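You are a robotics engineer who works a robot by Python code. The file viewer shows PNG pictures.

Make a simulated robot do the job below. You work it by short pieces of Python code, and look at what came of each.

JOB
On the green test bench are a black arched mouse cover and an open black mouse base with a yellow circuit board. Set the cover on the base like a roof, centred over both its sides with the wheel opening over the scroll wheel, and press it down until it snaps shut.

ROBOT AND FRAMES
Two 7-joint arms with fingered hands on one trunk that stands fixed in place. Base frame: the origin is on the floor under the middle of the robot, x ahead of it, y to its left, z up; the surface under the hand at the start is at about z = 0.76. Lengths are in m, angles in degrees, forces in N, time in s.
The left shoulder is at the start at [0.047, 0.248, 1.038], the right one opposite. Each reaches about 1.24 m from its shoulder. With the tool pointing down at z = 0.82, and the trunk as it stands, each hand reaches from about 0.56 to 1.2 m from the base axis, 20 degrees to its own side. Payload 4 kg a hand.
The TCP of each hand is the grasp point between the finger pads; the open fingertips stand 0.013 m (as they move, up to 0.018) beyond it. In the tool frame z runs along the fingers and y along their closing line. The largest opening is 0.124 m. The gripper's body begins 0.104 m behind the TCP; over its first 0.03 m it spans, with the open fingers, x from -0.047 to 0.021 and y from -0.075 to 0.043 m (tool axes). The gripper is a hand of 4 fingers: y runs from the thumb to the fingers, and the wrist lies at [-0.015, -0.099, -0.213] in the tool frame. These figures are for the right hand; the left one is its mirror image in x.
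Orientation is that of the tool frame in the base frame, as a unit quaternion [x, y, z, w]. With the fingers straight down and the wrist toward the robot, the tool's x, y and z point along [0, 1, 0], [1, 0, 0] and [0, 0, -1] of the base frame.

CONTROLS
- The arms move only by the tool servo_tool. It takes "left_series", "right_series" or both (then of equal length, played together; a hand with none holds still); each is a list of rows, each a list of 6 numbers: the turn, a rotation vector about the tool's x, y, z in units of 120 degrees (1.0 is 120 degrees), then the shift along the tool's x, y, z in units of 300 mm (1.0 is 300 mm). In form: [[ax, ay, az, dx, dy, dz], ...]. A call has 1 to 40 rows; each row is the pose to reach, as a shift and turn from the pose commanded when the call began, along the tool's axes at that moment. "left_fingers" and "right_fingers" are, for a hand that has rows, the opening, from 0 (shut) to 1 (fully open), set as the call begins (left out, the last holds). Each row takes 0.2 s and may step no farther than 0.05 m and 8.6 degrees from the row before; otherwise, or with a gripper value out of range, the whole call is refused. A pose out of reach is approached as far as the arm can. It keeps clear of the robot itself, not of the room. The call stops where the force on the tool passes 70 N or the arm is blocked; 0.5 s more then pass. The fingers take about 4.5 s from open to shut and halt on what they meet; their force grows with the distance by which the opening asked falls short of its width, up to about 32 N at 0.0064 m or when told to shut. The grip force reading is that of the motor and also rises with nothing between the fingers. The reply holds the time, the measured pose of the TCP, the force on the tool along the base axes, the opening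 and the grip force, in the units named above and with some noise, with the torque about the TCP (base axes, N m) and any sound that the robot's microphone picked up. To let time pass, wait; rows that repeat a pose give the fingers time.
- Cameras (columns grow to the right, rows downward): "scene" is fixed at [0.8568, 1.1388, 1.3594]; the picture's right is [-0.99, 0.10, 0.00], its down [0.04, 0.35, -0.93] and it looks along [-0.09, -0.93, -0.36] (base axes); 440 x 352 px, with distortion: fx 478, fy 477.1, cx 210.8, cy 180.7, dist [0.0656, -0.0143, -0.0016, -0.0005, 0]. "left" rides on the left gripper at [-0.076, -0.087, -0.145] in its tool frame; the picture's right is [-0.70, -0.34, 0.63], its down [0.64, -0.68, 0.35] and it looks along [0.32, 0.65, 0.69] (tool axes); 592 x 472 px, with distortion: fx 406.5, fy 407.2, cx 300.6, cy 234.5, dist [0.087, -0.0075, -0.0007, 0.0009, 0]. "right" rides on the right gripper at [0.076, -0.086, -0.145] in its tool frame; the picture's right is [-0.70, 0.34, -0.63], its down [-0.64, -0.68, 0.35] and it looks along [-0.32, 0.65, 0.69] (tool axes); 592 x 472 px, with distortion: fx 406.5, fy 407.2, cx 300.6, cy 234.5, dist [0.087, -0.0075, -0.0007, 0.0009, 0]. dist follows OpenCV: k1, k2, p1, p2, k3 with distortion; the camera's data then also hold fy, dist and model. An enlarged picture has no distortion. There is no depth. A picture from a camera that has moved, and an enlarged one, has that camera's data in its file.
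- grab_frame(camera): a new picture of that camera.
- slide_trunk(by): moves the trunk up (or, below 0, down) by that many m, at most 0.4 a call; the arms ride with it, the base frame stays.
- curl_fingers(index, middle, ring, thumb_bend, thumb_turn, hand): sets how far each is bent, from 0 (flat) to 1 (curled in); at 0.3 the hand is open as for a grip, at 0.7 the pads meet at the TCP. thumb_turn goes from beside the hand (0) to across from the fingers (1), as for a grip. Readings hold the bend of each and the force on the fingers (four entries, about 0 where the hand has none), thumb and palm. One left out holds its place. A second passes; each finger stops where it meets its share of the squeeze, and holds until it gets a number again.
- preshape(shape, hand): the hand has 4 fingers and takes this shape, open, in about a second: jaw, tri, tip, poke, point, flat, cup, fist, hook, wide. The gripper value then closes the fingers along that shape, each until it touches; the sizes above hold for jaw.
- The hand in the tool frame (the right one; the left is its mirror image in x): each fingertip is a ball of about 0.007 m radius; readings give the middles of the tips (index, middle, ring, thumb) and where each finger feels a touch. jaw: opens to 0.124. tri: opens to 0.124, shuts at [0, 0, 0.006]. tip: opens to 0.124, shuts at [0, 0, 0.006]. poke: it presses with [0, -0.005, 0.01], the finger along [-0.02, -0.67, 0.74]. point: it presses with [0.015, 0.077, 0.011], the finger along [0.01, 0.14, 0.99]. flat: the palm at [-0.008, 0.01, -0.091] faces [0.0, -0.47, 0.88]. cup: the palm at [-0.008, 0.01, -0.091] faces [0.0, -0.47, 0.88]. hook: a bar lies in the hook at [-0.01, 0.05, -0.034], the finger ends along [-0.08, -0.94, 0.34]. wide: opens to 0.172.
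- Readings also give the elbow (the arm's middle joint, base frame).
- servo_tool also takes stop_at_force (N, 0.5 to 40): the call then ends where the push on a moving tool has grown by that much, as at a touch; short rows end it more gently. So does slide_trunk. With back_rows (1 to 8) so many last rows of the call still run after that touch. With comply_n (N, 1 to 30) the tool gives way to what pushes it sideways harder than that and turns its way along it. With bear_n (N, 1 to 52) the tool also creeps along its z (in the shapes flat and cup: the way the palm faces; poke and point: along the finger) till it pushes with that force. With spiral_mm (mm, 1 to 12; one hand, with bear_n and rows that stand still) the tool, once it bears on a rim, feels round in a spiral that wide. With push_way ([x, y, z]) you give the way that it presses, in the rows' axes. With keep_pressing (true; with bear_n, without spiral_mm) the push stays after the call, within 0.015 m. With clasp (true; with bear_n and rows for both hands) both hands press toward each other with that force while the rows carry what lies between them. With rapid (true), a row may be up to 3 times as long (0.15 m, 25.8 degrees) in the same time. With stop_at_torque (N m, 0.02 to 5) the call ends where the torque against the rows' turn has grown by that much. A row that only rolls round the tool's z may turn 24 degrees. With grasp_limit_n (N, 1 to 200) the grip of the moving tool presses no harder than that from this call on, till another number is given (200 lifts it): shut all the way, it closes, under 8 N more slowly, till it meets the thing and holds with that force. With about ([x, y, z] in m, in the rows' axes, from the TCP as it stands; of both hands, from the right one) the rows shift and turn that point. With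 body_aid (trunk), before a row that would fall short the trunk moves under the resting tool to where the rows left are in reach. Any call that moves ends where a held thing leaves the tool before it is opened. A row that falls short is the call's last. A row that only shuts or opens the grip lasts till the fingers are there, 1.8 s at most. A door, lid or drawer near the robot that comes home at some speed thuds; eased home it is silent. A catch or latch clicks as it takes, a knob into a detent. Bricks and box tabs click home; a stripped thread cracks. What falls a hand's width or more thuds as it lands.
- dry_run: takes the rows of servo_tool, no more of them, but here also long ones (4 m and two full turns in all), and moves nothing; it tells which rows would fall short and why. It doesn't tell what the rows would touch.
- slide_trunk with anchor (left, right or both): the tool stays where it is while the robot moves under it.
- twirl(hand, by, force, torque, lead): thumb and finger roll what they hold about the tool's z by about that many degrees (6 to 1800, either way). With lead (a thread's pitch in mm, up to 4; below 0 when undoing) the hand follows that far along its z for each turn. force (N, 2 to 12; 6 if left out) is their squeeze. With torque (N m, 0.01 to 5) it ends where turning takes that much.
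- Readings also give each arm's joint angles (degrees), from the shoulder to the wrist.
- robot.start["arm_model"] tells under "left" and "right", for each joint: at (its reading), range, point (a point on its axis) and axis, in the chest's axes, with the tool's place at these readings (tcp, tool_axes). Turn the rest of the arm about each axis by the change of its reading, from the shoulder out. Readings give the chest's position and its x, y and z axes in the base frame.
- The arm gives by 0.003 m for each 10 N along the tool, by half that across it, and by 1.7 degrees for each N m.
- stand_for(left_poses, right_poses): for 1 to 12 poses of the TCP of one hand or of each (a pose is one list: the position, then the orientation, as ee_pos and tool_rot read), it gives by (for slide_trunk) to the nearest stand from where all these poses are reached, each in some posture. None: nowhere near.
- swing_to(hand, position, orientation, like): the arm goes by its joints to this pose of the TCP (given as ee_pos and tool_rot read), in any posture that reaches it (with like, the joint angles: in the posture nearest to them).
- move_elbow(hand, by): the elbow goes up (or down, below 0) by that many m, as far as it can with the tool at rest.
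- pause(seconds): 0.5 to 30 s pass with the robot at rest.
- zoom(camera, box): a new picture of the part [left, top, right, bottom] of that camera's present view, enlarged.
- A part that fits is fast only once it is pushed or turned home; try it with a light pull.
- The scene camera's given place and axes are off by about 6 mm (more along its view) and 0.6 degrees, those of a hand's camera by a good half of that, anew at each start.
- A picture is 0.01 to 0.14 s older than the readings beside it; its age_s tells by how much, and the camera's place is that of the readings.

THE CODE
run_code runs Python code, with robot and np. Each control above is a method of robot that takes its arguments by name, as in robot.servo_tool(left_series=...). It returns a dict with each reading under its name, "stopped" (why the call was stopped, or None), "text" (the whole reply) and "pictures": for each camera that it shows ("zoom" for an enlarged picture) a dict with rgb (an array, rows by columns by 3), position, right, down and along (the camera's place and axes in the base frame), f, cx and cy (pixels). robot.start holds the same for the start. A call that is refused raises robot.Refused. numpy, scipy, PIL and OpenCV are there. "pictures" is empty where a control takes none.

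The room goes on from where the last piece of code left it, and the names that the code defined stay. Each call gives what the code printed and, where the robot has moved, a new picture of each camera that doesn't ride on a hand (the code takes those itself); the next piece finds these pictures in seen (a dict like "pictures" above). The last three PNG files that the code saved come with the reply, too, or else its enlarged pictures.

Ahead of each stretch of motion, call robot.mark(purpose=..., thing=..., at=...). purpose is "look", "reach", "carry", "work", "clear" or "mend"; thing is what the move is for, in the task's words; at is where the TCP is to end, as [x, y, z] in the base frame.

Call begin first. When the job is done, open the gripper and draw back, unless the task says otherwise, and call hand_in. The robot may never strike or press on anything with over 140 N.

Request:
begin()

```text
The code runs in /workdir/runs/start0.
clock: 0.0
left_ee_pos: [0.769, 0.3396, 0.9787]
left_tool_rot: [0.707, 0.707, 0.0, -0.001]
left_wrist_force: [-0.1, -0.2, -0.7]
left_ft_torque: [0.01, 0.0, 0.0]
left_grip_width: 0.1236
left_grasp_force: 0.0
left_shape: jaw
left_bend: [0.3, 0.3, 0.3, 0.3, 0.98]
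left_finger forces: [0.0, 0.1, 0.0, 0.0, 0.0, 0.0]
left_fingertips: [[-0.0082, 0.0692, 0.0053], [0.009, 0.0685, 0.0049], [0.0252, 0.0699, 0.0], [-0.0001, -0.0692, 0.0012]]
left_joint angles: [67.0, 37.3, -20.0, 108.4, 43.9, -110.3, 28.7]
left_elbow: [0.4183, 0.5529, 0.8382]
right_ee_pos: [0.7792, -0.2483, 0.988]
right_tool_rot: [0.707, 0.707, 0.0, -0.001]
right_wrist_force: [-0.4, -0.8, 0.7]
right_ft_torque: [-0.01, -0.02, 0.0]
right_grip_width: 0.1239
right_grasp_force: 0.1
right_shape: jaw
right_bend: [0.3, 0.3, 0.3, 0.3, 0.98]
right_finger forces: [0.1, 0.0, 0.0, 0.0, 0.0, 0.1]
right_fingertips: [[0.0083, 0.0686, 0.0052], [-0.0095, 0.0688, 0.0043], [-0.025, 0.0698, 0.0001], [-0.0001, -0.0696, 0.0011]]
right_joint angles: [92.6, 48.3, -59.9, 107.7, 61.3, -92.5, 50.9]
right_elbow: [0.4145, -0.6171, 1.0058]
trunk travel left (down, up): [-0.203, 0.275]
chest position: [0.0149, -0.0004, 1.0427]
chest axes: [[0.9825, -0.0002, -0.186], [0.0002, 1.0, 0.0001], [0.186, -0.0001, 0.9825]]
at 0 s; pictures: scene
```

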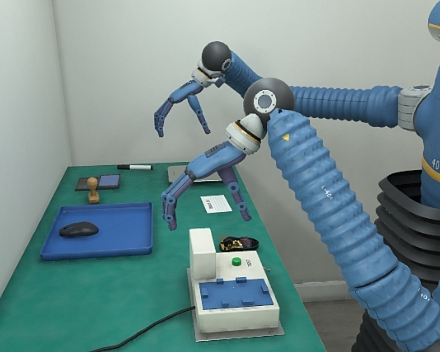

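```python
from PIL import Image
import json
print(robot.start.keys())
print(robot.start['arm_model'])
def save(p,name,scale=1):
    im=Image.fromarray(np.asarray(p['rgb']).astype(np.uint8))
    if scale!=1: im=im.resize((int(im.width*scale),int(im.height*scale)),Image.LANCZOS)
    im.save(name)
def info(p):
    return {k:v for k,v in p.items() if k!='rgb'}
L0=robot.grab_frame(camera='left')['pictures']['left']
R0=robot.grab_frame(camera='right')['pictures']['right']
Z0=robot.zoom(camera='scene',box=[20,150,300,352])['pictures']['zoom']
save(L0,'L0.png',1.5);save(R0,'R0.png',1.5);save(Z0,'Z0.png',2)
print(info(L0));print(info(R0));print(info(Z0),Z0['rgb'].shape)
```

```text
dict_keys(['stopped', 'text', 'clock', 'left_ee_pos', 'left_tool_rot', 'left_wrist_force', 'left_ft_torque', 'left_grip_width', 'left_grasp_force', 'left_shape', 'left_bend', 'left_finger forces', 'left_fingertips', 'left_joint angles', 'left_elbow', 'right_ee_pos', 'right_tool_rot', 'right_wrist_force', 'right_ft_torque', 'right_grip_width', 'right_grasp_force', 'right_shape', 'right_bend', 'right_finger forces', 'right_fingertips', 'right_joint angles', 'right_elbow', 'trunk travel left (down, up)', 'chest position', 'chest axes', 'pictures', 'arm_model'])
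{'left': {'at': [67.0, 37.33, -20.05, 108.45, 43.95, -110.27, 28.69], 'range': [[-66.0, 170.0], [-23.0, 147.0], [-147.0, 147.0], [2.0, 144.0], [-164.0, 164.0], [-115.0, 115.0], [-172.0, 172.0]], 'point': [[0.0335, 0.1628, 0.0011], [0.0335, 0.2481, 0.0011], [0.1479, 0.3427, -0.0467], [0.4353, 0.5535, -0.1294], [0.5121, 0.5022, -0.0014], [0.6078, 0.3552, 0.2738], [0.6487, 0.3552, 0.237]], 'axis': [[0.0, -1.0, 0.0], [0.3853, 0.0, 0.9228], [-0.7338, -0.6064, 0.3064], [0.3936, -0.747, -0.5358], [-0.2931, 0.4504, -0.8433], [-0.3213, -0.8772, -0.3568], [-0.7431, 0.0, 0.6691]], 'slides': [False, False, False, False, False, False, False], 'tcp': [0.7457, 0.3402, 0.0835], 'tool_axes': [[0.0, 1.0, 0.0], [0.9816, 0.0, 0.1908], [0.1908, 0.0, -0.9816]]}, 'right': {'at': [92.59, 48.34, -59.94, 107.72, 61.28, -92.54, 50.92], 'range': [[-66.0, 170.0], [-23.0, 147.0], [-147.0, 147.0], [2.0, 144.0], [-164.0, 164.0], [-115.0, 115.0], [-172.0, 172.0]], 'point': [[0.0335, -0.1627, 0.0011], [0.0335, -0.248, 0.0011], [0.137, -0.3646, 0.0065], [0.4013, -0.6155, 0.0384], [0.491, -0.516, 0.1219], [0.6179, -0.2629, 0.2844], [0.6588, -0.2629, 0.2476]], 'axis': [[0.0, -1.0, 0.0], [0.0512, 0.0, -0.9987], [0.6638, -0.7472, 0.0341], [-0.4181, -0.3329, 0.8452], [0.3887, 0.7754, 0.4977], [0.5191, -0.6305, 0.577], [0.7433, -0.0003, -0.669]], 'slides': [False, False, False, False, False, False, False], 'tcp': [0.7559, -0.248, 0.094], 'tool_axes': [[0.0003, 1.0, -0.0001], [0.9816, -0.0003, 0.191], [0.191, -0.0001, -0.9816]]}}
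{'position': array([0.6824, 0.2629, 1.1257]), 'right': array([-0.3382, -0.6965, -0.6329]), 'down': array([-0.6819,  0.6448, -0.3451]), 'along': array([ 0.6485,  0.3148, -0.6931]), 'f': 406.5, 'cx': 300.6, 'cy': 234.5, 'fy': 407.2, 'dist': array([ 0.087 , -0.0075, -0.0007,  0.0009,  0.    ]), 'model': 'radial', 'age_s': 0.081}
{'position': array([ 0.6924, -0.1725,  1.1353]), 'right': array([ 0.3365, -0.6967,  0.6336]), 'down': array([-0.6824, -0.644 , -0.3457]), 'along': array([ 0.6489, -0.3159, -0.6922]), 'f': 406.5, 'cx': 300.6, 'cy': 234.5, 'fy': 407.2, 'dist': array([ 0.087 , -0.0075, -0.0007,  0.0009,  0.    ]), 'model': 'radial', 'age_s': 0.079}
{'position': array([0.8568, 1.1388, 1.3594]), 'right': array([-0.9949,  0.1006,  0.    ]), 'down': array([ 0.0359,  0.3549, -0.9342]), 'along': array([-0.094 , -0.9295, -0.3567]), 'f': 757.2, 'cx': 298.9, 'cy': 64.5, 'age_s': 0.076} (351, 440, 3)
at 0 s; pictures: L0.png, R0.png, Z0.png
```

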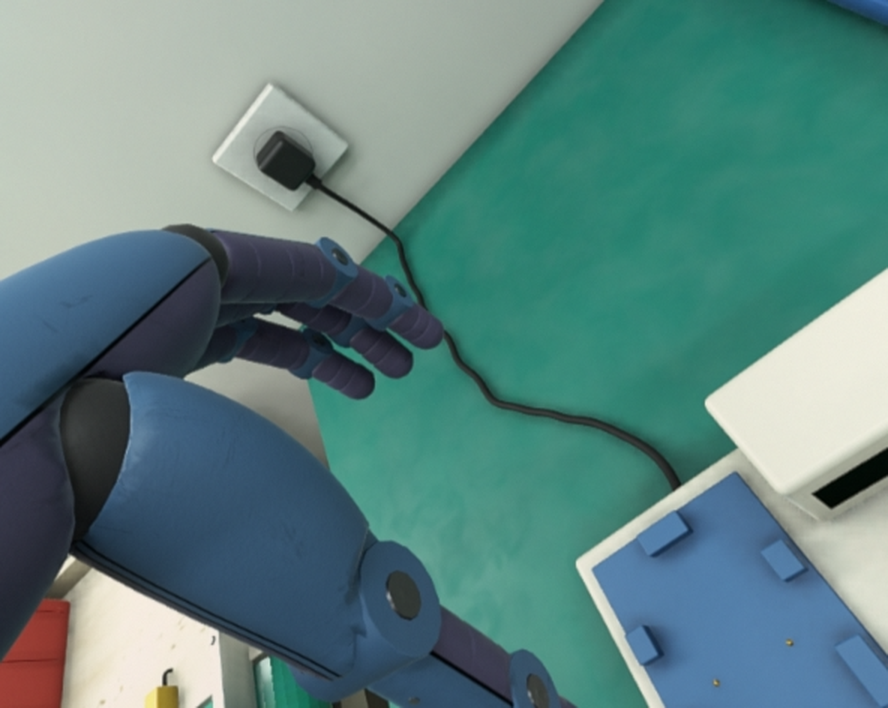

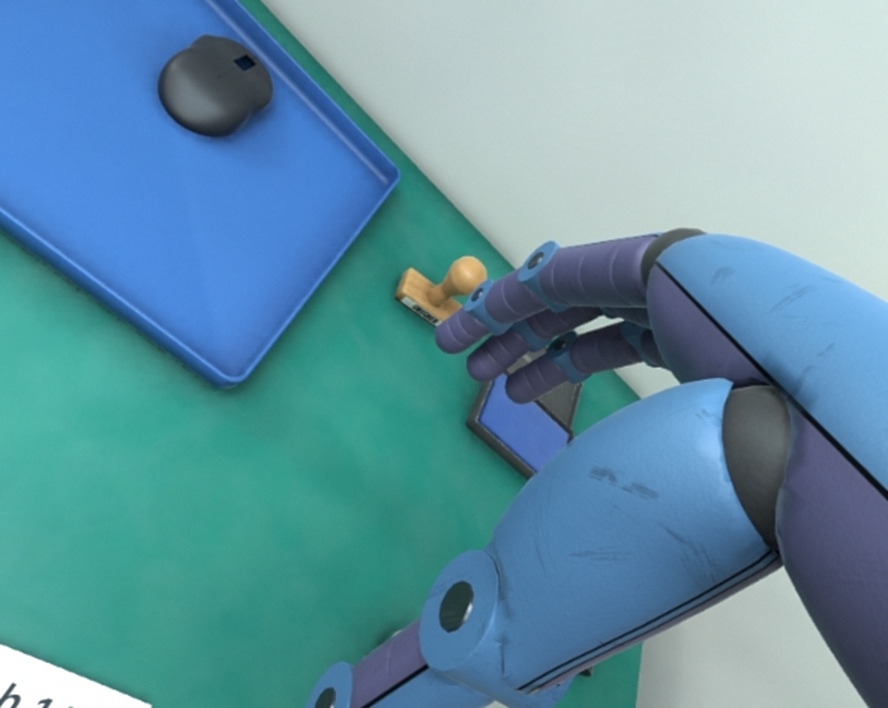

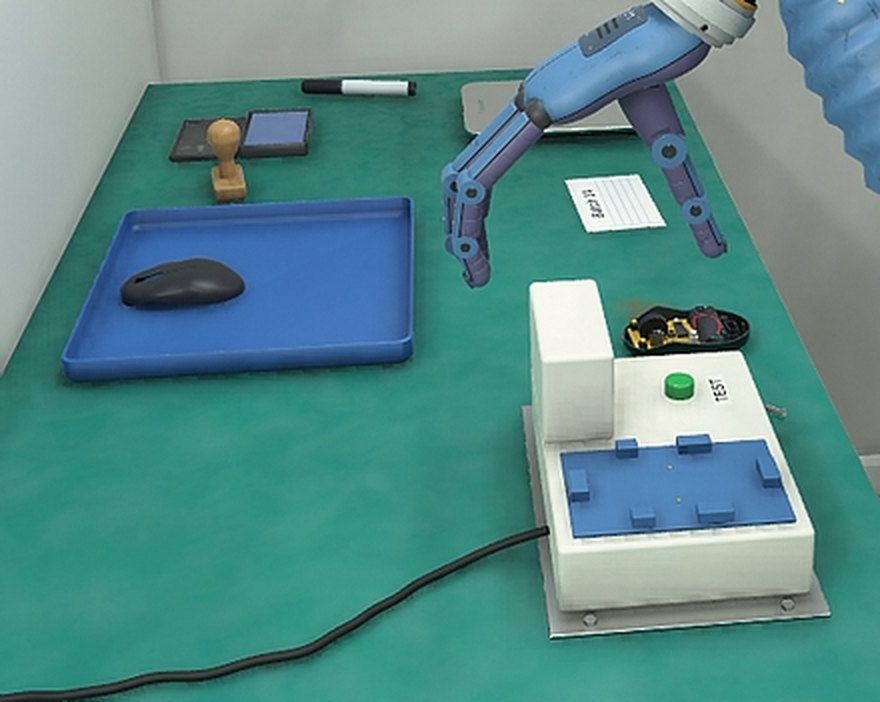

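```python
Zb=robot.zoom(camera='scene',box=[210,220,270,268])['pictures']['zoom']
Zc=robot.zoom(camera='scene',box=[48,205,108,253])['pictures']['zoom']
Zrc=robot.zoom(camera='right',box=[90,10,200,98])['pictures']['zoom']
save(Zb,'Zb.png',2);save(Zc,'Zc.png',2);save(Zrc,'Zrc.png',1.5)
for z in (Zb,Zc,Zrc): print(info(z),z['rgb'].shape)
```

```text
{'position': array([0.8568, 1.1388, 1.3594]), 'right': array([-0.9949,  0.1006,  0.    ]), 'down': array([ 0.0359,  0.3549, -0.9342]), 'along': array([-0.094 , -0.9295, -0.3567]), 'f': 3490.4, 'cx': 7.0, 'cy': -287.1, 'age_s': 0.076} (351, 440, 3)
{'position': array([0.8568, 1.1388, 1.3594]), 'right': array([-0.9949,  0.1006,  0.    ]), 'down': array([ 0.0359,  0.3549, -0.9342]), 'along': array([-0.094 , -0.9295, -0.3567]), 'f': 3496.4, 'cx': 1185.1, 'cy': -177.5, 'age_s': 0.076} (351, 440, 3)
{'position': array([ 0.6924, -0.1725,  1.1353]), 'right': array([ 0.3365, -0.6967,  0.6336]), 'down': array([-0.6824, -0.644 , -0.3457]), 'along': array([ 0.6489, -0.3159, -0.6922]), 'f': 2253.7, 'cx': 1134.4, 'cy': 1207.6, 'age_s': 0.079} (476, 592, 3)
at 0 s; pictures: Zb.png, Zc.png, Zrc.png
```

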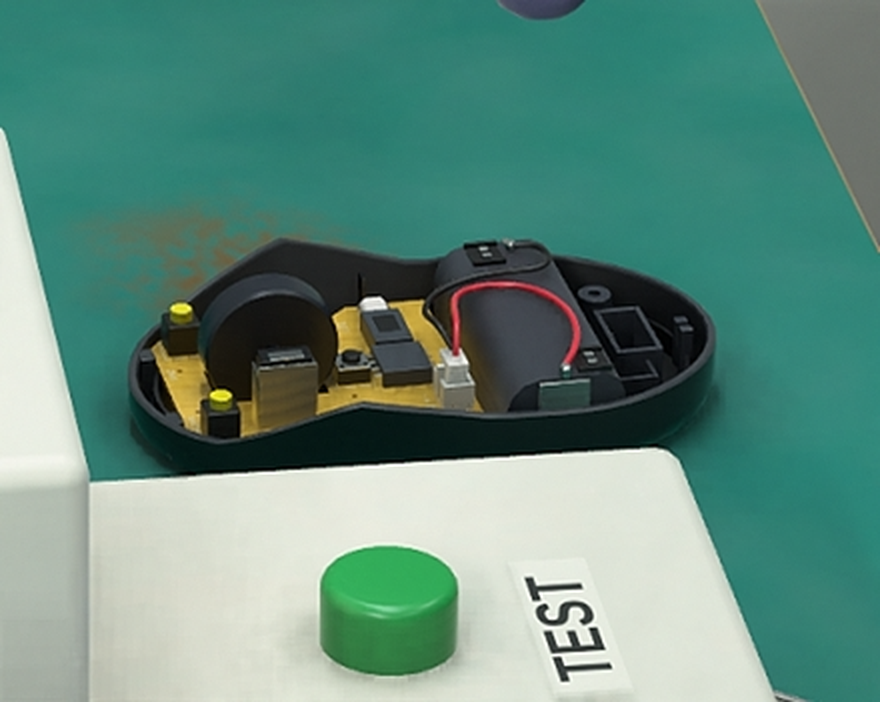

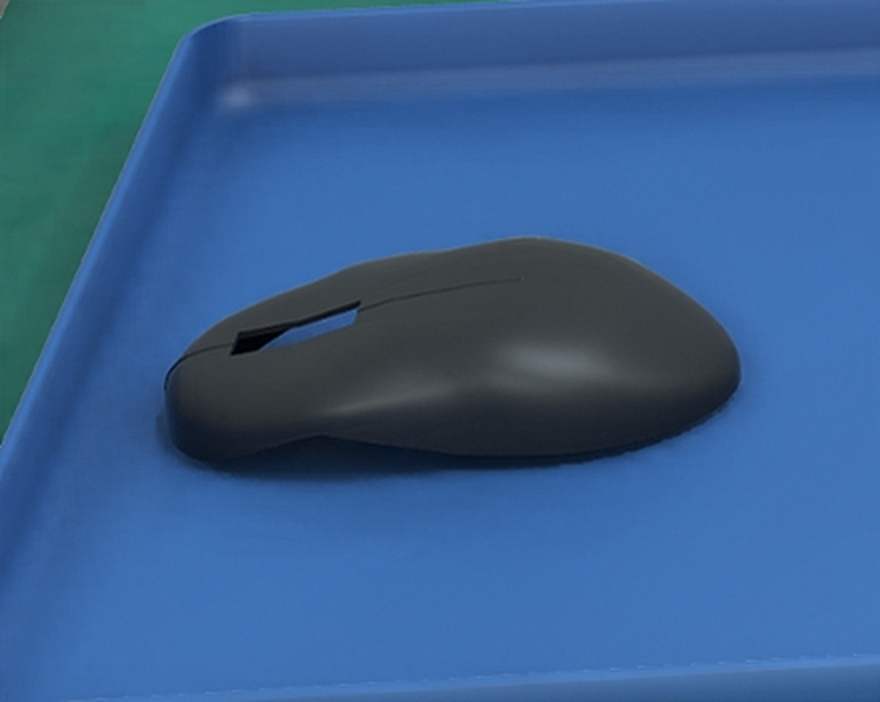

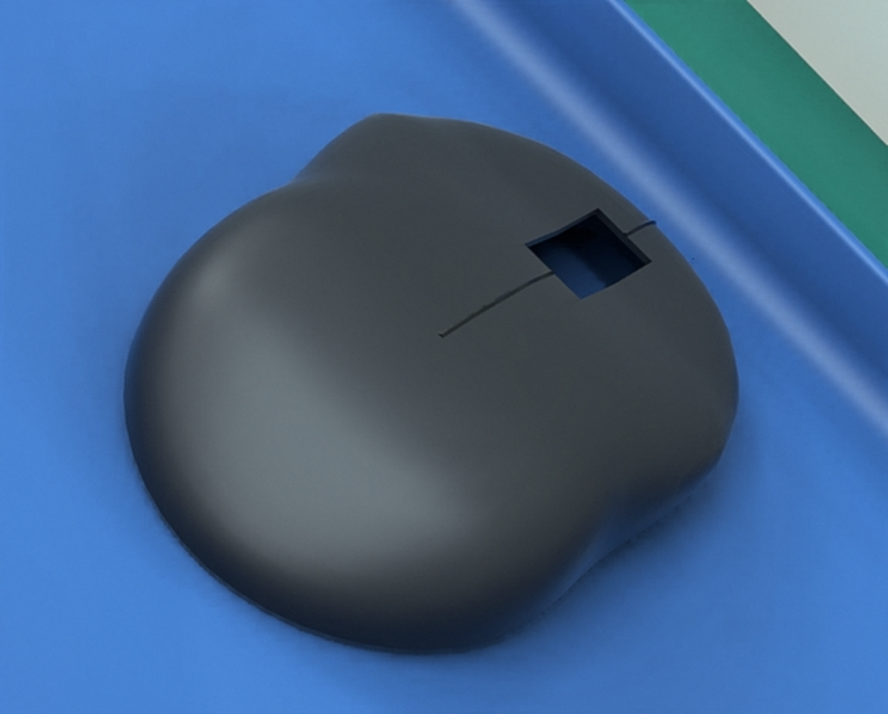

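```python
import cv2
from scipy.spatial.transform import Rotation as Rot
np.set_printoptions(precision=4,suppress=True)
def ray(p,u,v,s=1):
    # (u,v) in the image scaled by s
    u=(u+0.5)/s-0.5; v=(v+0.5)/s-0.5
    if 'dist' in p:
        K=np.array([[p['f'],0,p['cx']],[0,p['fy'],p['cy']],[0,0,1]])
        x,y=cv2.undistortPoints(np.array([[[u,v]]],float),K,np.array(p['dist'])).ravel()
    else:
        x=(u-p['cx'])/p['f'];y=(v-p['cy'])/p['f']
    d=np.array(p['right'])*x+np.array(p['down'])*y+np.array(p['along'])
    return np.array(p['position']),d/np.linalg.norm(d)
def onz(p,u,v,z,s=1):
    o,d=ray(p,u,v,s); return o+d*(z-o[2])/d[2]
def proj(p,X,s=1):
    X=np.atleast_2d(X)-np.array(p['position'])
    x=X@np.array(p['right']);y=X@np.array(p['down']);z=X@np.array(p['along'])
    x=x/z;y=y/z
    fy=p.get('fy',p['f'])
    if 'dist' in p:
        k1,k2,p1,p2,k3=p['dist'];r2=x*x+y*y;k=1+k1*r2+k2*r2*r2+k3*r2**3
        x,y=x*k+2*p1*x*y+p2*(r2+2*x*x),y*k+p1*(r2+2*y*y)+2*p2*x*y
    return (np.stack([x*p['f']+p['cx'],y*fy+p['cy']],1)+0.5)*s-0.5
def tri(rays):
    A=np.zeros((3,3));b=np.zeros(3)
    for o,d in rays:
        M=np.eye(3)-np.outer(d,d);A+=M;b+=M@o
    X=np.linalg.solve(A,b)
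    return X,[float(np.linalg.norm(np.cross(X-o,d))) for o,d in rays]
# cover
pairs={'slit end':((522,279),(441,335)),'hole rear far':((361,301),(583,298)),'hole rear near':((355,323),(526,244)),'hole front far':((238,333),(651,261)),'hole front near':((230,356),(598,208))}
for k,(a,b) in pairs.items():
    print(k,tri([ray(Zc,*a,2),ray(Zrc,*b,1.5)]))
for k,a,z in [('front',(130,385),0.772),('rear',(715,335),0.775),('wheel top',(268,282),0.792),('peak far',(285,239),0.782),('peak near',(355,405),0.782),('btn',(388,575),0.83)]:
    print(k,onz(Zb,*a,z,2))
print(onz(Zc,165,430,0.765,2),onz(Zc,740,385,0.765,2))
for k,a in [('plate fl',(550,637)),('plate nl',(830,614)),('plate fr',(523,406)),('tray1',(65,378)),('tray2',(410,362))]:
    print(k,onz(Z0,*a,0.76,2))
```

```text
slit end (array([ 1.0782, -0.069 ,  0.778 ]), [0.005782084001058522, 0.005782084001058458])
hole rear far (array([ 1.1094, -0.074 ,  0.7727]), [0.0053288244198044146, 0.005328824419804208])
hole rear near (array([ 1.1088, -0.064 ,  0.773 ]), [0.005355511505228776, 0.005355511505228697])
hole front far (array([ 1.1325, -0.0737,  0.7672]), [0.0054063624878099795, 0.005406362487810279])
hole front near (array([ 1.1322, -0.0638,  0.7674]), [0.005336851975152489, 0.005336851975152391])
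front [0.729  0.0741 0.772 ]
rear [0.6257 0.0719 0.775 ]
wheel top [0.7054 0.0763 0.792 ]
peak far [0.6976 0.0418 0.782 ]
peak near [0.694 0.103 0.782]
btn [0.7102 0.2409 0.83  ]
[ 1.1451 -0.0479  0.765 ] [ 1.0418 -0.0558  0.765 ]
plate fl [0.8118 0.4105 0.76  ]
plate nl [0.6422 0.4068 0.76  ]
plate fr [0.8136 0.1501 0.76  ]
tray1 [1.165  0.0732 0.76  ]
tray2 [0.899  0.0751 0.76  ]
at 0 s; pictures: none, as the robot has not moved
```

```python
def Rtool(yaw,tilt=0,roll=0):
    # yaw: direction of tool y in base (deg); tilt about tool y; roll about tool x
    y=np.array([np.cos(np.radians(yaw)),np.sin(np.radians(yaw)),0]);z=np.array([0,0,-1.]);x=np.cross(y,z)
    return Rot.from_matrix(np.stack([x,y,z],1))*Rot.from_euler('y',tilt,degrees=True)*Rot.from_euler('x',roll,degrees=True)
def rel(p0,R0,p,R):
    return list((R0.inv()*R).as_rotvec(degrees=True)/120)+list(R0.inv().apply(np.array(p)-p0)/0.3)
st=robot.start
pR=np.array(st['right_ee_pos']);RR=Rot.from_quat(st['right_tool_rot'])
pL=np.array(st['left_ee_pos']);RL=Rot.from_quat(st['left_tool_rot'])
for tilt in (0,-5,-10,-20):
    R=Rtool(90,tilt)
    print(tilt,R.as_matrix()[:,2])
    poses=[[1.085,-0.06,0.778]+list(R.as_quat()),[1.085,-0.06,0.85]+list(R.as_quat()),[0.672,0.073,0.79]+list(R.as_quat())]
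    r=robot.stand_for(right_poses=poses);print(r['text'])
    r=robot.dry_run(right_series=[rel(pR,RR,q[:3],R) for q in poses]);print(r['text'])
```

```text
0 [ 0.  0. -1.]
by: None
right hand would fall short: row 1, 2, 3 (row 1: the arm is stretched; short by 0.047 m and 10.0 degrees; another posture of the arm reaches the last pose; with body_aid the robot looks for a place from which the rows are in reach)
right fingertips at the last pose, as now bent (base frame): [[0.664, 0.142, 0.786], [0.681, 0.142, 0.786], [0.698, 0.143, 0.791], [0.672, 0.004, 0.79]]
-5 [ 0.0872 -0.     -0.9962]
by: None
right hand would fall short: row 1, 2 (row 1: the arm is stretched; short by 0.032 m and 7.0 degrees; another posture of the arm reaches the last pose; with body_aid the robot looks for a place from which the rows are in reach)
right fingertips at the last pose, as now bent (base frame): [[0.665, 0.142, 0.785], [0.682, 0.142, 0.787], [0.698, 0.143, 0.793], [0.672, 0.004, 0.79]]
-10 [ 0.1736 -0.     -0.9848]
by: None
right hand would fall short: row 1, 2 (row 1: the arm is stretched; short by 0.016 m and 3.0 degrees; another posture of the arm reaches the last pose; with body_aid the robot looks for a place from which the rows are in reach)
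right fingertips at the last pose, as now bent (base frame): [[0.665, 0.142, 0.784], [0.682, 0.142, 0.787], [0.698, 0.143, 0.795], [0.672, 0.004, 0.79]]
-20 [ 0.342  -0.     -0.9397]
by: None
every row is in reach
right fingertips at the last pose, as now bent (base frame): [[0.667, 0.142, 0.783], [0.682, 0.142, 0.789], [0.697, 0.143, 0.8], [0.673, 0.004, 0.79]]
at 0 s; pictures: scene
```

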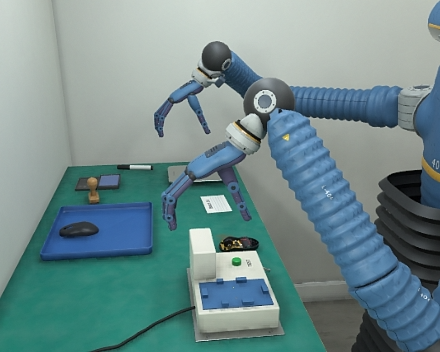

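```python
for hand,yaw in (('right',90),('left',-90)):
  for tilt in (0,10,15,20,30):
    R=Rtool(yaw,-tilt if hand=='right' else tilt)
    out=[]
    for p in ([1.085,-0.06,0.778],[1.05,-0.06,0.778],[1.0,-0.06,0.778],[0.672,0.073,0.79]):
        r=robot.stand_for(**{hand+'_poses':[p+list(R.as_quat())]});out.append(r['text'])
    print(hand,tilt,out)
print(r.keys())
```

```text
right 0 ['by: None', 'by: None', 'by: -0.2', 'by: 0.0']
right 10 ['by: None', 'by: -0.2', 'by: -0.2', 'by: 0.0']
right 15 ['by: None', 'by: -0.2', 'by: -0.2', 'by: 0.0']
right 20 ['by: -0.2', 'by: -0.2', 'by: -0.2', 'by: 0.0']
right 30 ['by: -0.2', 'by: -0.2', 'by: -0.2', 'by: 0.0']
left 0 ['by: None', 'by: None', 'by: -0.2', 'by: 0.0']
left 10 ['by: None', 'by: None', 'by: -0.2', 'by: 0.0']
left 15 ['by: None', 'by: -0.2', 'by: -0.2', 'by: 0.0']
left 20 ['by: None', 'by: -0.2', 'by: -0.2', 'by: 0.0']
left 30 ['by: -0.2', 'by: -0.2', 'by: -0.2', 'by: 0.0']
dict_keys(['stopped', 'text', 'by', 'pictures'])
at 0 s; pictures: scene
```

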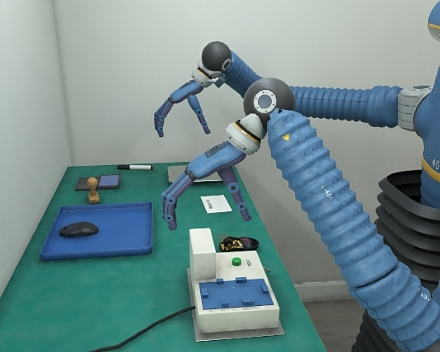

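```python
def by(w,R):
    p=np.array(w)-R.apply([-0.015,-0.099,-0.213])
    return robot.stand_for(right_poses=[list(p)+list(R.as_quat())])['by']
R=Rtool(60,-40)
for z in (0.6,0.8,1.0,1.2):
    print(z,[(round(x,2),by([x,-0.248,z],R)) for x in np.arange(0.72,1.16,0.03)])
R=Rtool(90,0)
r=robot.dry_run(right_series=[rel(pR,RR,[1.03,-0.06,0.778],R)]);print(r['text'])
r=robot.dry_run(right_series=[rel(pR,RR,[1.085,-0.06,0.778],R)]);print(r['text'])
```

```text
0.6 [(np.float64(0.72), 0.0), (np.float64(0.75), -0.1), (np.float64(0.78), -0.1), (np.float64(0.81), -0.1), (np.float64(0.84), -0.2), (np.float64(0.87), -0.2), (np.float64(0.9), -0.2), (np.float64(0.93), -0.2), (np.float64(0.96), -0.2), (np.float64(0.99), -0.2), (np.float64(1.02), -0.2), (np.float64(1.05), None), (np.float64(1.08), None), (np.float64(1.11), None), (np.float64(1.14), None)]
0.8 [(np.float64(0.72), 0.0), (np.float64(0.75), 0.0), (np.float64(0.78), 0.0), (np.float64(0.81), 0.0), (np.float64(0.84), -0.1), (np.float64(0.87), -0.1), (np.float64(0.9), -0.2), (np.float64(0.93), -0.2), (np.float64(0.96), -0.2), (np.float64(0.99), -0.2), (np.float64(1.02), -0.2), (np.float64(1.05), -0.2), (np.float64(1.08), None), (np.float64(1.11), None), (np.float64(1.14), None)]
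1.0 [(np.float64(0.72), 0.0), (np.float64(0.75), 0.0), (np.float64(0.78), 0.0), (np.float64(0.81), 0.0), (np.float64(0.84), 0.0), (np.float64(0.87), -0.1), (np.float64(0.9), -0.2), (np.float64(0.93), -0.2), (np.float64(0.96), -0.2), (np.float64(0.99), -0.2), (np.float64(1.02), -0.2), (np.float64(1.05), None), (np.float64(1.08), None), (np.float64(1.11), None), (np.float64(1.14), None)]
1.2 [(np.float64(0.72), 0.0), (np.float64(0.75), 0.0), (np.float64(0.78), 0.0), (np.float64(0.81), 0.0), (np.float64(0.84), 0.0), (np.float64(0.87), 0.0), (np.float64(0.9), 0.0), (np.float64(0.93), 0.0), (np.float64(0.96), 0.0), (np.float64(0.99), None), (np.float64(1.02), None), (np.float64(1.05), None), (np.float64(1.08), None), (np.float64(1.11), None), (np.float64(1.14), None)]
every row is in reach
right fingertips at the last pose, as now bent (base frame): [[1.022, 0.009, 0.775], [1.039, 0.009, 0.775], [1.056, 0.01, 0.78], [1.03, -0.129, 0.779]]
right hand would fall short: row 1 (row 1: the arm is stretched; short by 0.047 m and 10.0 degrees; no clear posture reaches the last pose from here; with body_aid the robot looks for a place from which the rows are in reach)
right fingertips at the last pose, as now bent (base frame): [[1.077, 0.009, 0.775], [1.094, 0.009, 0.775], [1.111, 0.01, 0.78], [1.085, -0.129, 0.779]]
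at 0 s; pictures: scene
```

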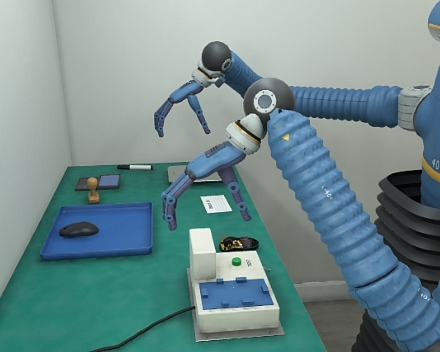

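```python
from scipy.spatial.transform import Slerp
for z in (0.783,0.787,0.791):
    print(z,onz(Zrc,441,335,z,1.5),onz(Zrc,624.5,234.5,z-0.0107,1.5))
cmd={'p':pR.copy(),'R':RR}
def path_rows(p1,R1,via=None,vmax=0.035,wmax=7.0,nmin=2):
    p0,R0=cmd['p'],cmd['R'];p1=np.array(p1,float)
    ctrl=[p0]+([np.array(v,float) for v in via] if via else [])+[p1]
    def bez(s):
        P=list(ctrl)
        while len(P)>1: P=[a*(1-s)+b*s for a,b in zip(P[:-1],P[1:])]
        return P[0]
    sl=Slerp([0,1],Rot.concatenate([R0,R1]))
    for n in range(nmin,41):
        t=np.arange(n+1)/n; s=0.75*(3*t**2-2*t**3)+0.25*t
        P=np.array([bez(x) for x in s]);Q=sl(np.clip(s,0,1))
        if np.linalg.norm(np.diff(P,axis=0),axis=1).max()<=vmax and np.degrees((Q[:-1].inv()*Q[1:]).magnitude()).max()<=wmax: break
    return [[float(x) for x in rel(p0,R0,P[i],Q[i])] for i in range(1,n+1)]
log=[]
def brief(r):
    log.append(r)
    print('stopped:',r['stopped'])
    print('\n'.join(l for l in r['text'].split('\n') if not l.startswith('left_')))
def go(p1,R1,via=None,vmax=0.035,wmax=7.0,nmin=2,**kw):
    rows=path_rows(p1,R1,via,vmax,wmax,nmin)
    r=robot.servo_tool(right_series=rows,**kw)
    if r['stopped']: cmd['p']=np.array(r['right_ee_pos']);cmd['R']=Rot.from_quat(r['right_tool_rot'])
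    else: cmd['p']=np.array(p1,float);cmd['R']=R1
    brief(r);return r
Rg=Rtool(90,-20)
rows=path_rows([1.05,-0.064,0.875],Rg,via=[[0.95,-0.10,0.98]])
print(len(rows));print(robot.dry_run(right_series=rows)['text'])
```

```text
0.783 [ 1.0646 -0.0704  0.783 ] [ 1.1184 -0.0702  0.7723]
0.787 [ 1.0604 -0.0716  0.787 ] [ 1.1137 -0.0713  0.7763]
0.791 [ 1.0562 -0.0728  0.791 ] [ 1.109  -0.0724  0.7803]
18
every row is in reach
right fingertips at the last pose, as now bent (base frame): [[1.044, 0.005, 0.869], [1.06, 0.005, 0.875], [1.075, 0.006, 0.885], [1.05, -0.133, 0.876]]
at 0 s; pictures: scene
```

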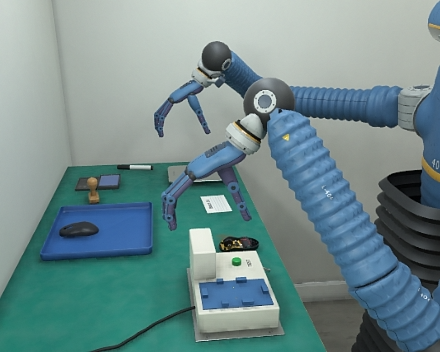

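```python
Zl=robot.zoom(camera='scene',box=[155,170,260,254])['pictures']['zoom']
Zr=robot.zoom(camera='scene',box=[145,90,220,150])['pictures']['zoom']
H1=[1.035,-0.07,0.875]
robot.mark(purpose='reach',thing='mouse cover',at=[1.075,-0.07,0.784])
r=robot.preshape(shape='tri',hand='right');brief(r)
r=go(H1,Rg,via=[[0.94,-0.10,0.98]],right_fingers=0.75)
R1=robot.grab_frame(camera='right')['pictures']['right'];save(R1,'R1.png',1.5);print(info(R1))
```

```text
stopped: None
clock: 0.9
right_ee_pos: [0.7793, -0.2482, 0.9882]
right_tool_rot: [0.707, 0.707, 0.0, -0.001]
right_wrist_force: [-0.7, 0.6, -0.4]
right_ft_torque: [0.02, 0.01, -0.02]
right_grip_width: 0.1239
right_grasp_force: 0.1
right_shape: tri
right_bend: [0.3, 0.3, 0.94, 0.3, 0.98]
right_finger forces: [0.1, 0.1, 0.1, 0.1, 0.0, 0.0]
right_fingertips: [[0.0088, 0.069, 0.0054], [-0.0095, 0.0688, 0.0043], [-0.0246, -0.0109, -0.064], [-0.0001, -0.0696, 0.0011]]
right_joint angles: [92.6, 48.3, -59.9, 107.7, 61.3, -92.6, 50.9]
right_elbow: [0.4136, -0.6164, 1.0082]
trunk travel left (down, up): [-0.203, 0.275]
chest position: [0.0149, -0.0004, 1.0427]
chest axes: [[0.9826, 0.0, -0.186], [0.0, 1.0, 0.0001], [0.186, 0.0, 0.9825]]
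stopped: None
clock: 5.8
right_ee_pos: [1.0348, -0.0703, 0.8775]
right_tool_rot: [0.0, 0.985, -0.003, 0.174]
right_wrist_force: [0.9, -0.6, -0.1]
right_ft_torque: [0.02, 0.03, 0.01]
right_grip_width: 0.0928
right_grasp_force: 0.0
right_shape: tri
right_bend: [0.4, 0.4, 0.95, 0.4, 0.99]
right_finger forces: [0.1, 0.1, 0.1, 0.0, 0.0, 0.1]
right_fingertips: [[0.0088, 0.053, 0.005], [-0.0092, 0.0542, 0.0057], [-0.0241, -0.0106, -0.066], [0.0001, -0.0555, 0.0043]]
right_joint angles: [91.0, 17.5, -59.5, 53.4, 88.9, -71.7, -67.3]
right_elbow: [0.5478, -0.3749, 0.9767]
right joints allow a turn about the tool's z of: [220.0, -40.0]
trunk travel left (down, up): [-0.203, 0.275]
chest position: [0.015, 0.0006, 1.0421]
chest axes: [[0.9824, -0.0002, -0.1868], [0.0, 1.0, -0.0014], [0.1868, 0.0014, 0.9824]]
{'position': array([ 0.9129, -0.1554,  0.9892]), 'right': array([0.4354, 0.3407, 0.8333]), 'down': array([ 0.7232, -0.6835, -0.0984]), 'along': array([ 0.5361,  0.6455, -0.544 ]), 'f': 406.5, 'cx': 300.6, 'cy': 234.5, 'fy': 407.2, 'dist': array([ 0.087 , -0.0075, -0.0007,  0.0009,  0.    ]), 'model': 'radial', 'age_s': 0.076}
at 6 s; pictures: scene, R1.png
```

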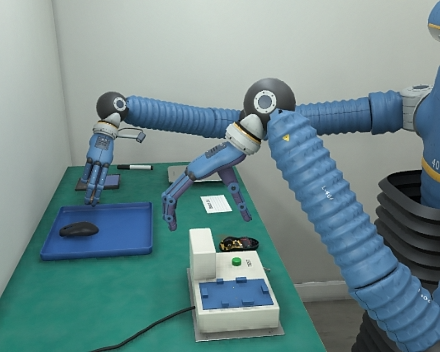

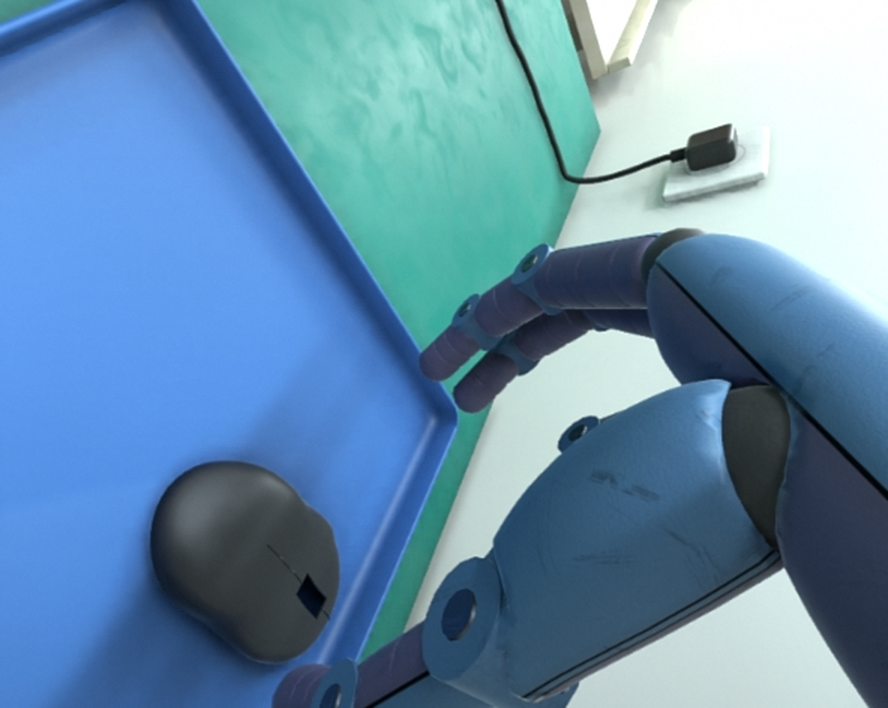

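```python
Z1=robot.zoom(camera='right',box=[75,300,255,450])['pictures']['zoom'];save(Z1,'Z1.png',2);print(info(Z1),Z1['rgb'].shape)
Z1b=robot.zoom(camera='right',box=[150,348,248,426])['pictures']['zoom'];save(Z1b,'Z1b.png',2);print(info(Z1b),Z1b['rgb'].shape)
S1=robot.zoom(camera='scene',box=[48,180,124,241])['pictures']['zoom'];save(S1,'S1.png',2);print(info(S1))
r1=log[-1]
```

```text
{'position': array([ 0.9129, -0.1554,  0.9892]), 'right': array([0.4354, 0.3407, 0.8333]), 'down': array([ 0.7232, -0.6835, -0.0984]), 'along': array([ 0.5361,  0.6455, -0.544 ]), 'f': 1320.5, 'cx': 725.9, 'cy': -207.4, 'age_s': 0.076} (476, 592, 3)
{'position': array([ 0.9129, -0.1554,  0.9892]), 'right': array([0.4354, 0.3407, 0.8333]), 'down': array([ 0.7232, -0.6835, -0.0984]), 'along': array([ 0.5361,  0.6455, -0.544 ]), 'f': 2495.6, 'cx': 909.5, 'cy': -680.6, 'age_s': 0.076} (476, 592, 3)
{'position': array([0.8568, 1.1388, 1.3594]), 'right': array([-0.9949,  0.1006,  0.    ]), 'down': array([ 0.0359,  0.3549, -0.9342]), 'along': array([-0.094 , -0.9295, -0.3567]), 'f': 2750.9, 'cx': 933.6, 'cy': 3.7, 'age_s': 0.073}
at 6 s; pictures: Z1.png, Z1b.png, S1.png
```

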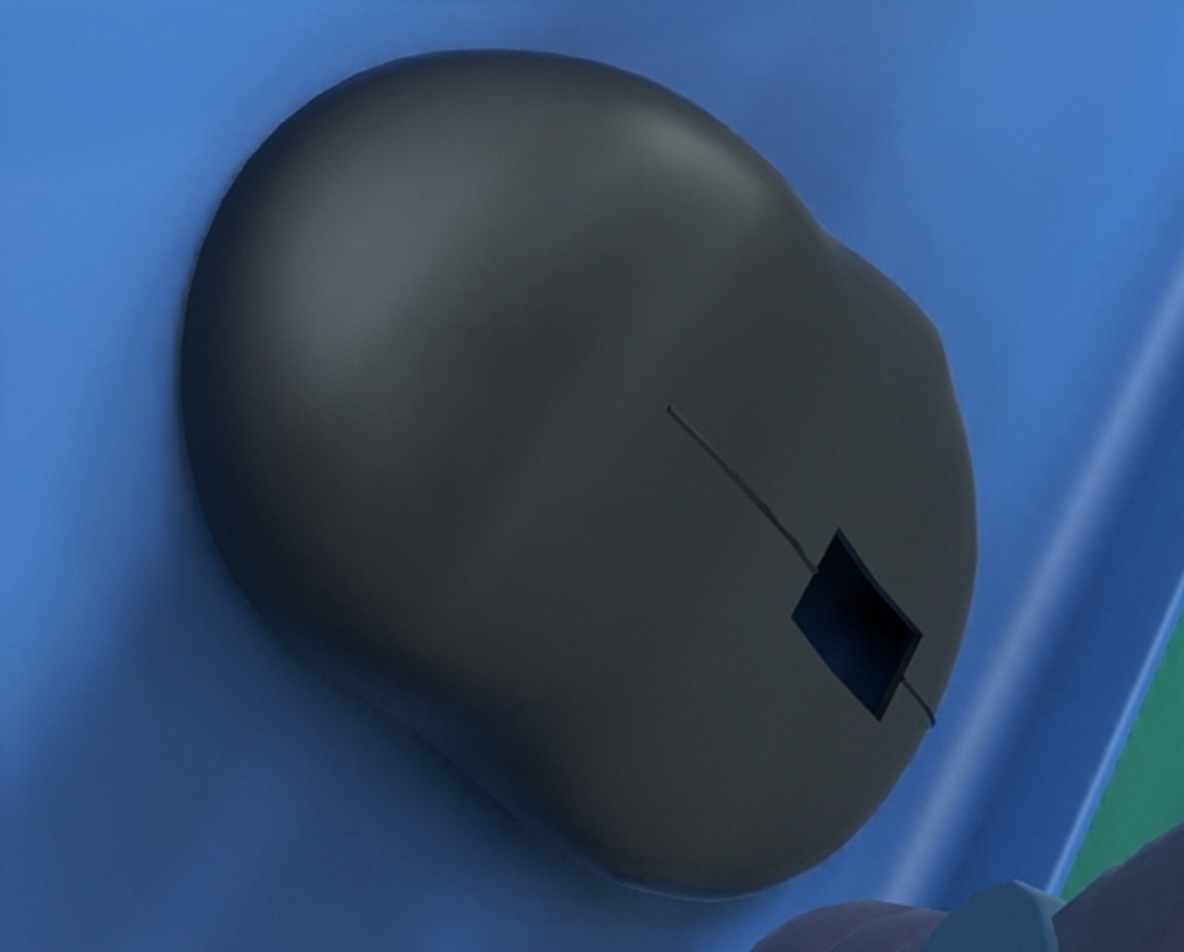

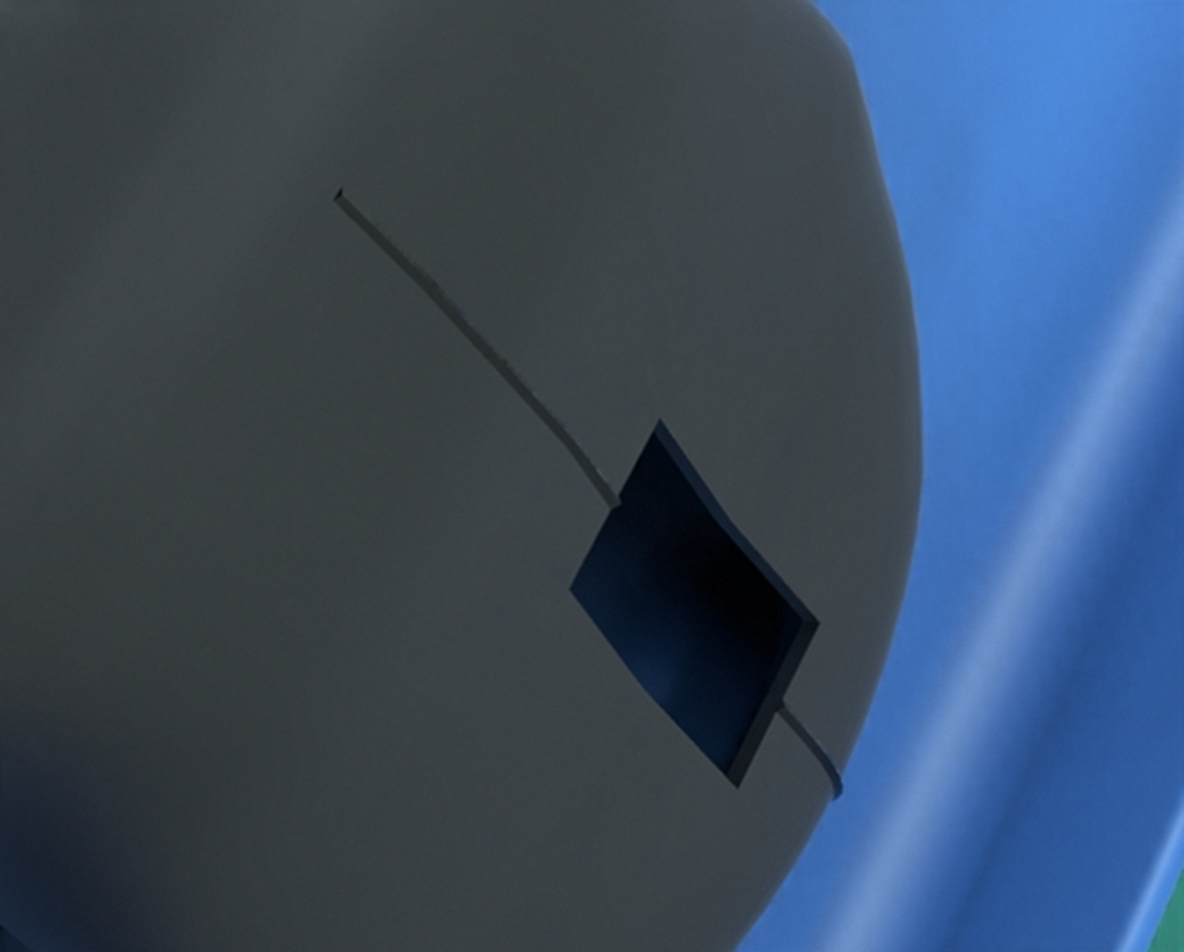

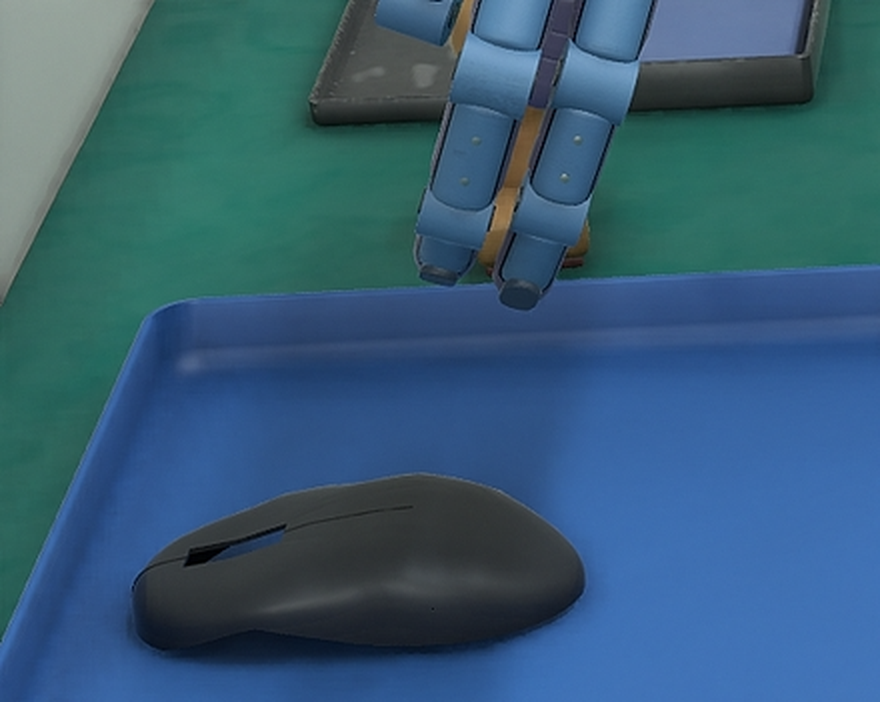

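```python
# names: S slit end; RL rear-left(+y), RR rear-right, FL, FR
oc={'S':{'Zc':(522,279),'Zrc':(441,335),'Z1b':(338,193)},
'RR':{'Zc':(361,301),'Zrc':(583,298),'Z1b':(569,589)},
'RL':{'Zc':(355,323),'Zrc':(526,244),'Z1b':(660,419)},
'FR':{'Zc':(238,333),'Zrc':(651,261),'Z1b':(738,789)},
'FL':{'Zc':(230,356),'Zrc':(598,208),'Z1b':(820,623)}}
for k,o in oc.items():
    print(k,tri([ray(Zrc,*o['Zrc'],1.5),ray(Z1b,*o['Z1b'],2)]),tri([ray(Zc,*o['Zc'],2),ray(Z1b,*o['Z1b'],2)]))
def tips(r,h='right'):
    return np.array(r[h+'_ee_pos'])+Rot.from_quat(r[h+'_tool_rot']).apply(np.array(r[h+'_fingertips']))
def big(p,s=2,gamma=1):
    im=np.asarray(p['rgb']).astype(np.uint8)
    if gamma!=1: im=(255*(im/255.)**gamma).astype(np.uint8)
    return cv2.resize(im,None,fx=s,fy=s,interpolation=cv2.INTER_CUBIC)
def balls(p,X,s=2,im=None,rad=0.007):
    if im is None: im=big(p,s)
    for x in X:
        u=proj(p,x,s)[0];d=(x-p['position'])@p['along']
        cv2.circle(im,(int(round(u[0])),int(round(u[1]))),int(rad/d*p['f']*s),(255,255,0),1)
    return im
a=balls(S1,tips(r1));b=balls(Zl,tips(st,'left'));c=balls(Zr,tips(st))
Image.fromarray(a).save('a.png');Image.fromarray(np.hstack([b[:700],c[:700]])).save('b.png')
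Zt=robot.zoom(camera='right',box=[260,200,358,278])['pictures']['zoom']
Image.fromarray(balls(Zt,tips(r1),1.5)).save('c.png')
```

```text
S (array([ 1.0879, -0.0638,  0.7613]), [0.0003565330499066826, 0.0003565330499066101]) (array([ 1.0792, -0.0703,  0.7794]), [0.003932297040462688, 0.003932297040462718])
RR (array([ 1.125 , -0.068 ,  0.7523]), [0.00041752662313655433, 0.000417526623136524]) (array([ 1.1106, -0.0753,  0.7739]), [0.003471009441115809, 0.0034710094411159083])
RL (array([ 1.1234, -0.0577,  0.7537]), [0.0006870313498449952, 0.0006870313498448677]) (array([ 1.11  , -0.0653,  0.7744]), [0.0033794914952322134, 0.003379491495232224])
FR (array([ 1.1576, -0.0657,  0.7395]), [0.0006392679647428637, 0.0006392679647427493]) (array([ 1.134 , -0.0753,  0.7685]), [0.0031626600270864185, 0.003162660027086343])
FL (array([ 1.1534, -0.056 ,  0.7434]), [0.0008658919764353002, 0.0008658919764353252]) (array([ 1.1337, -0.0652,  0.7688]), [0.0031374842240446854, 0.003137484224044832])
at 6 s; pictures: a.png, b.png, c.png
```

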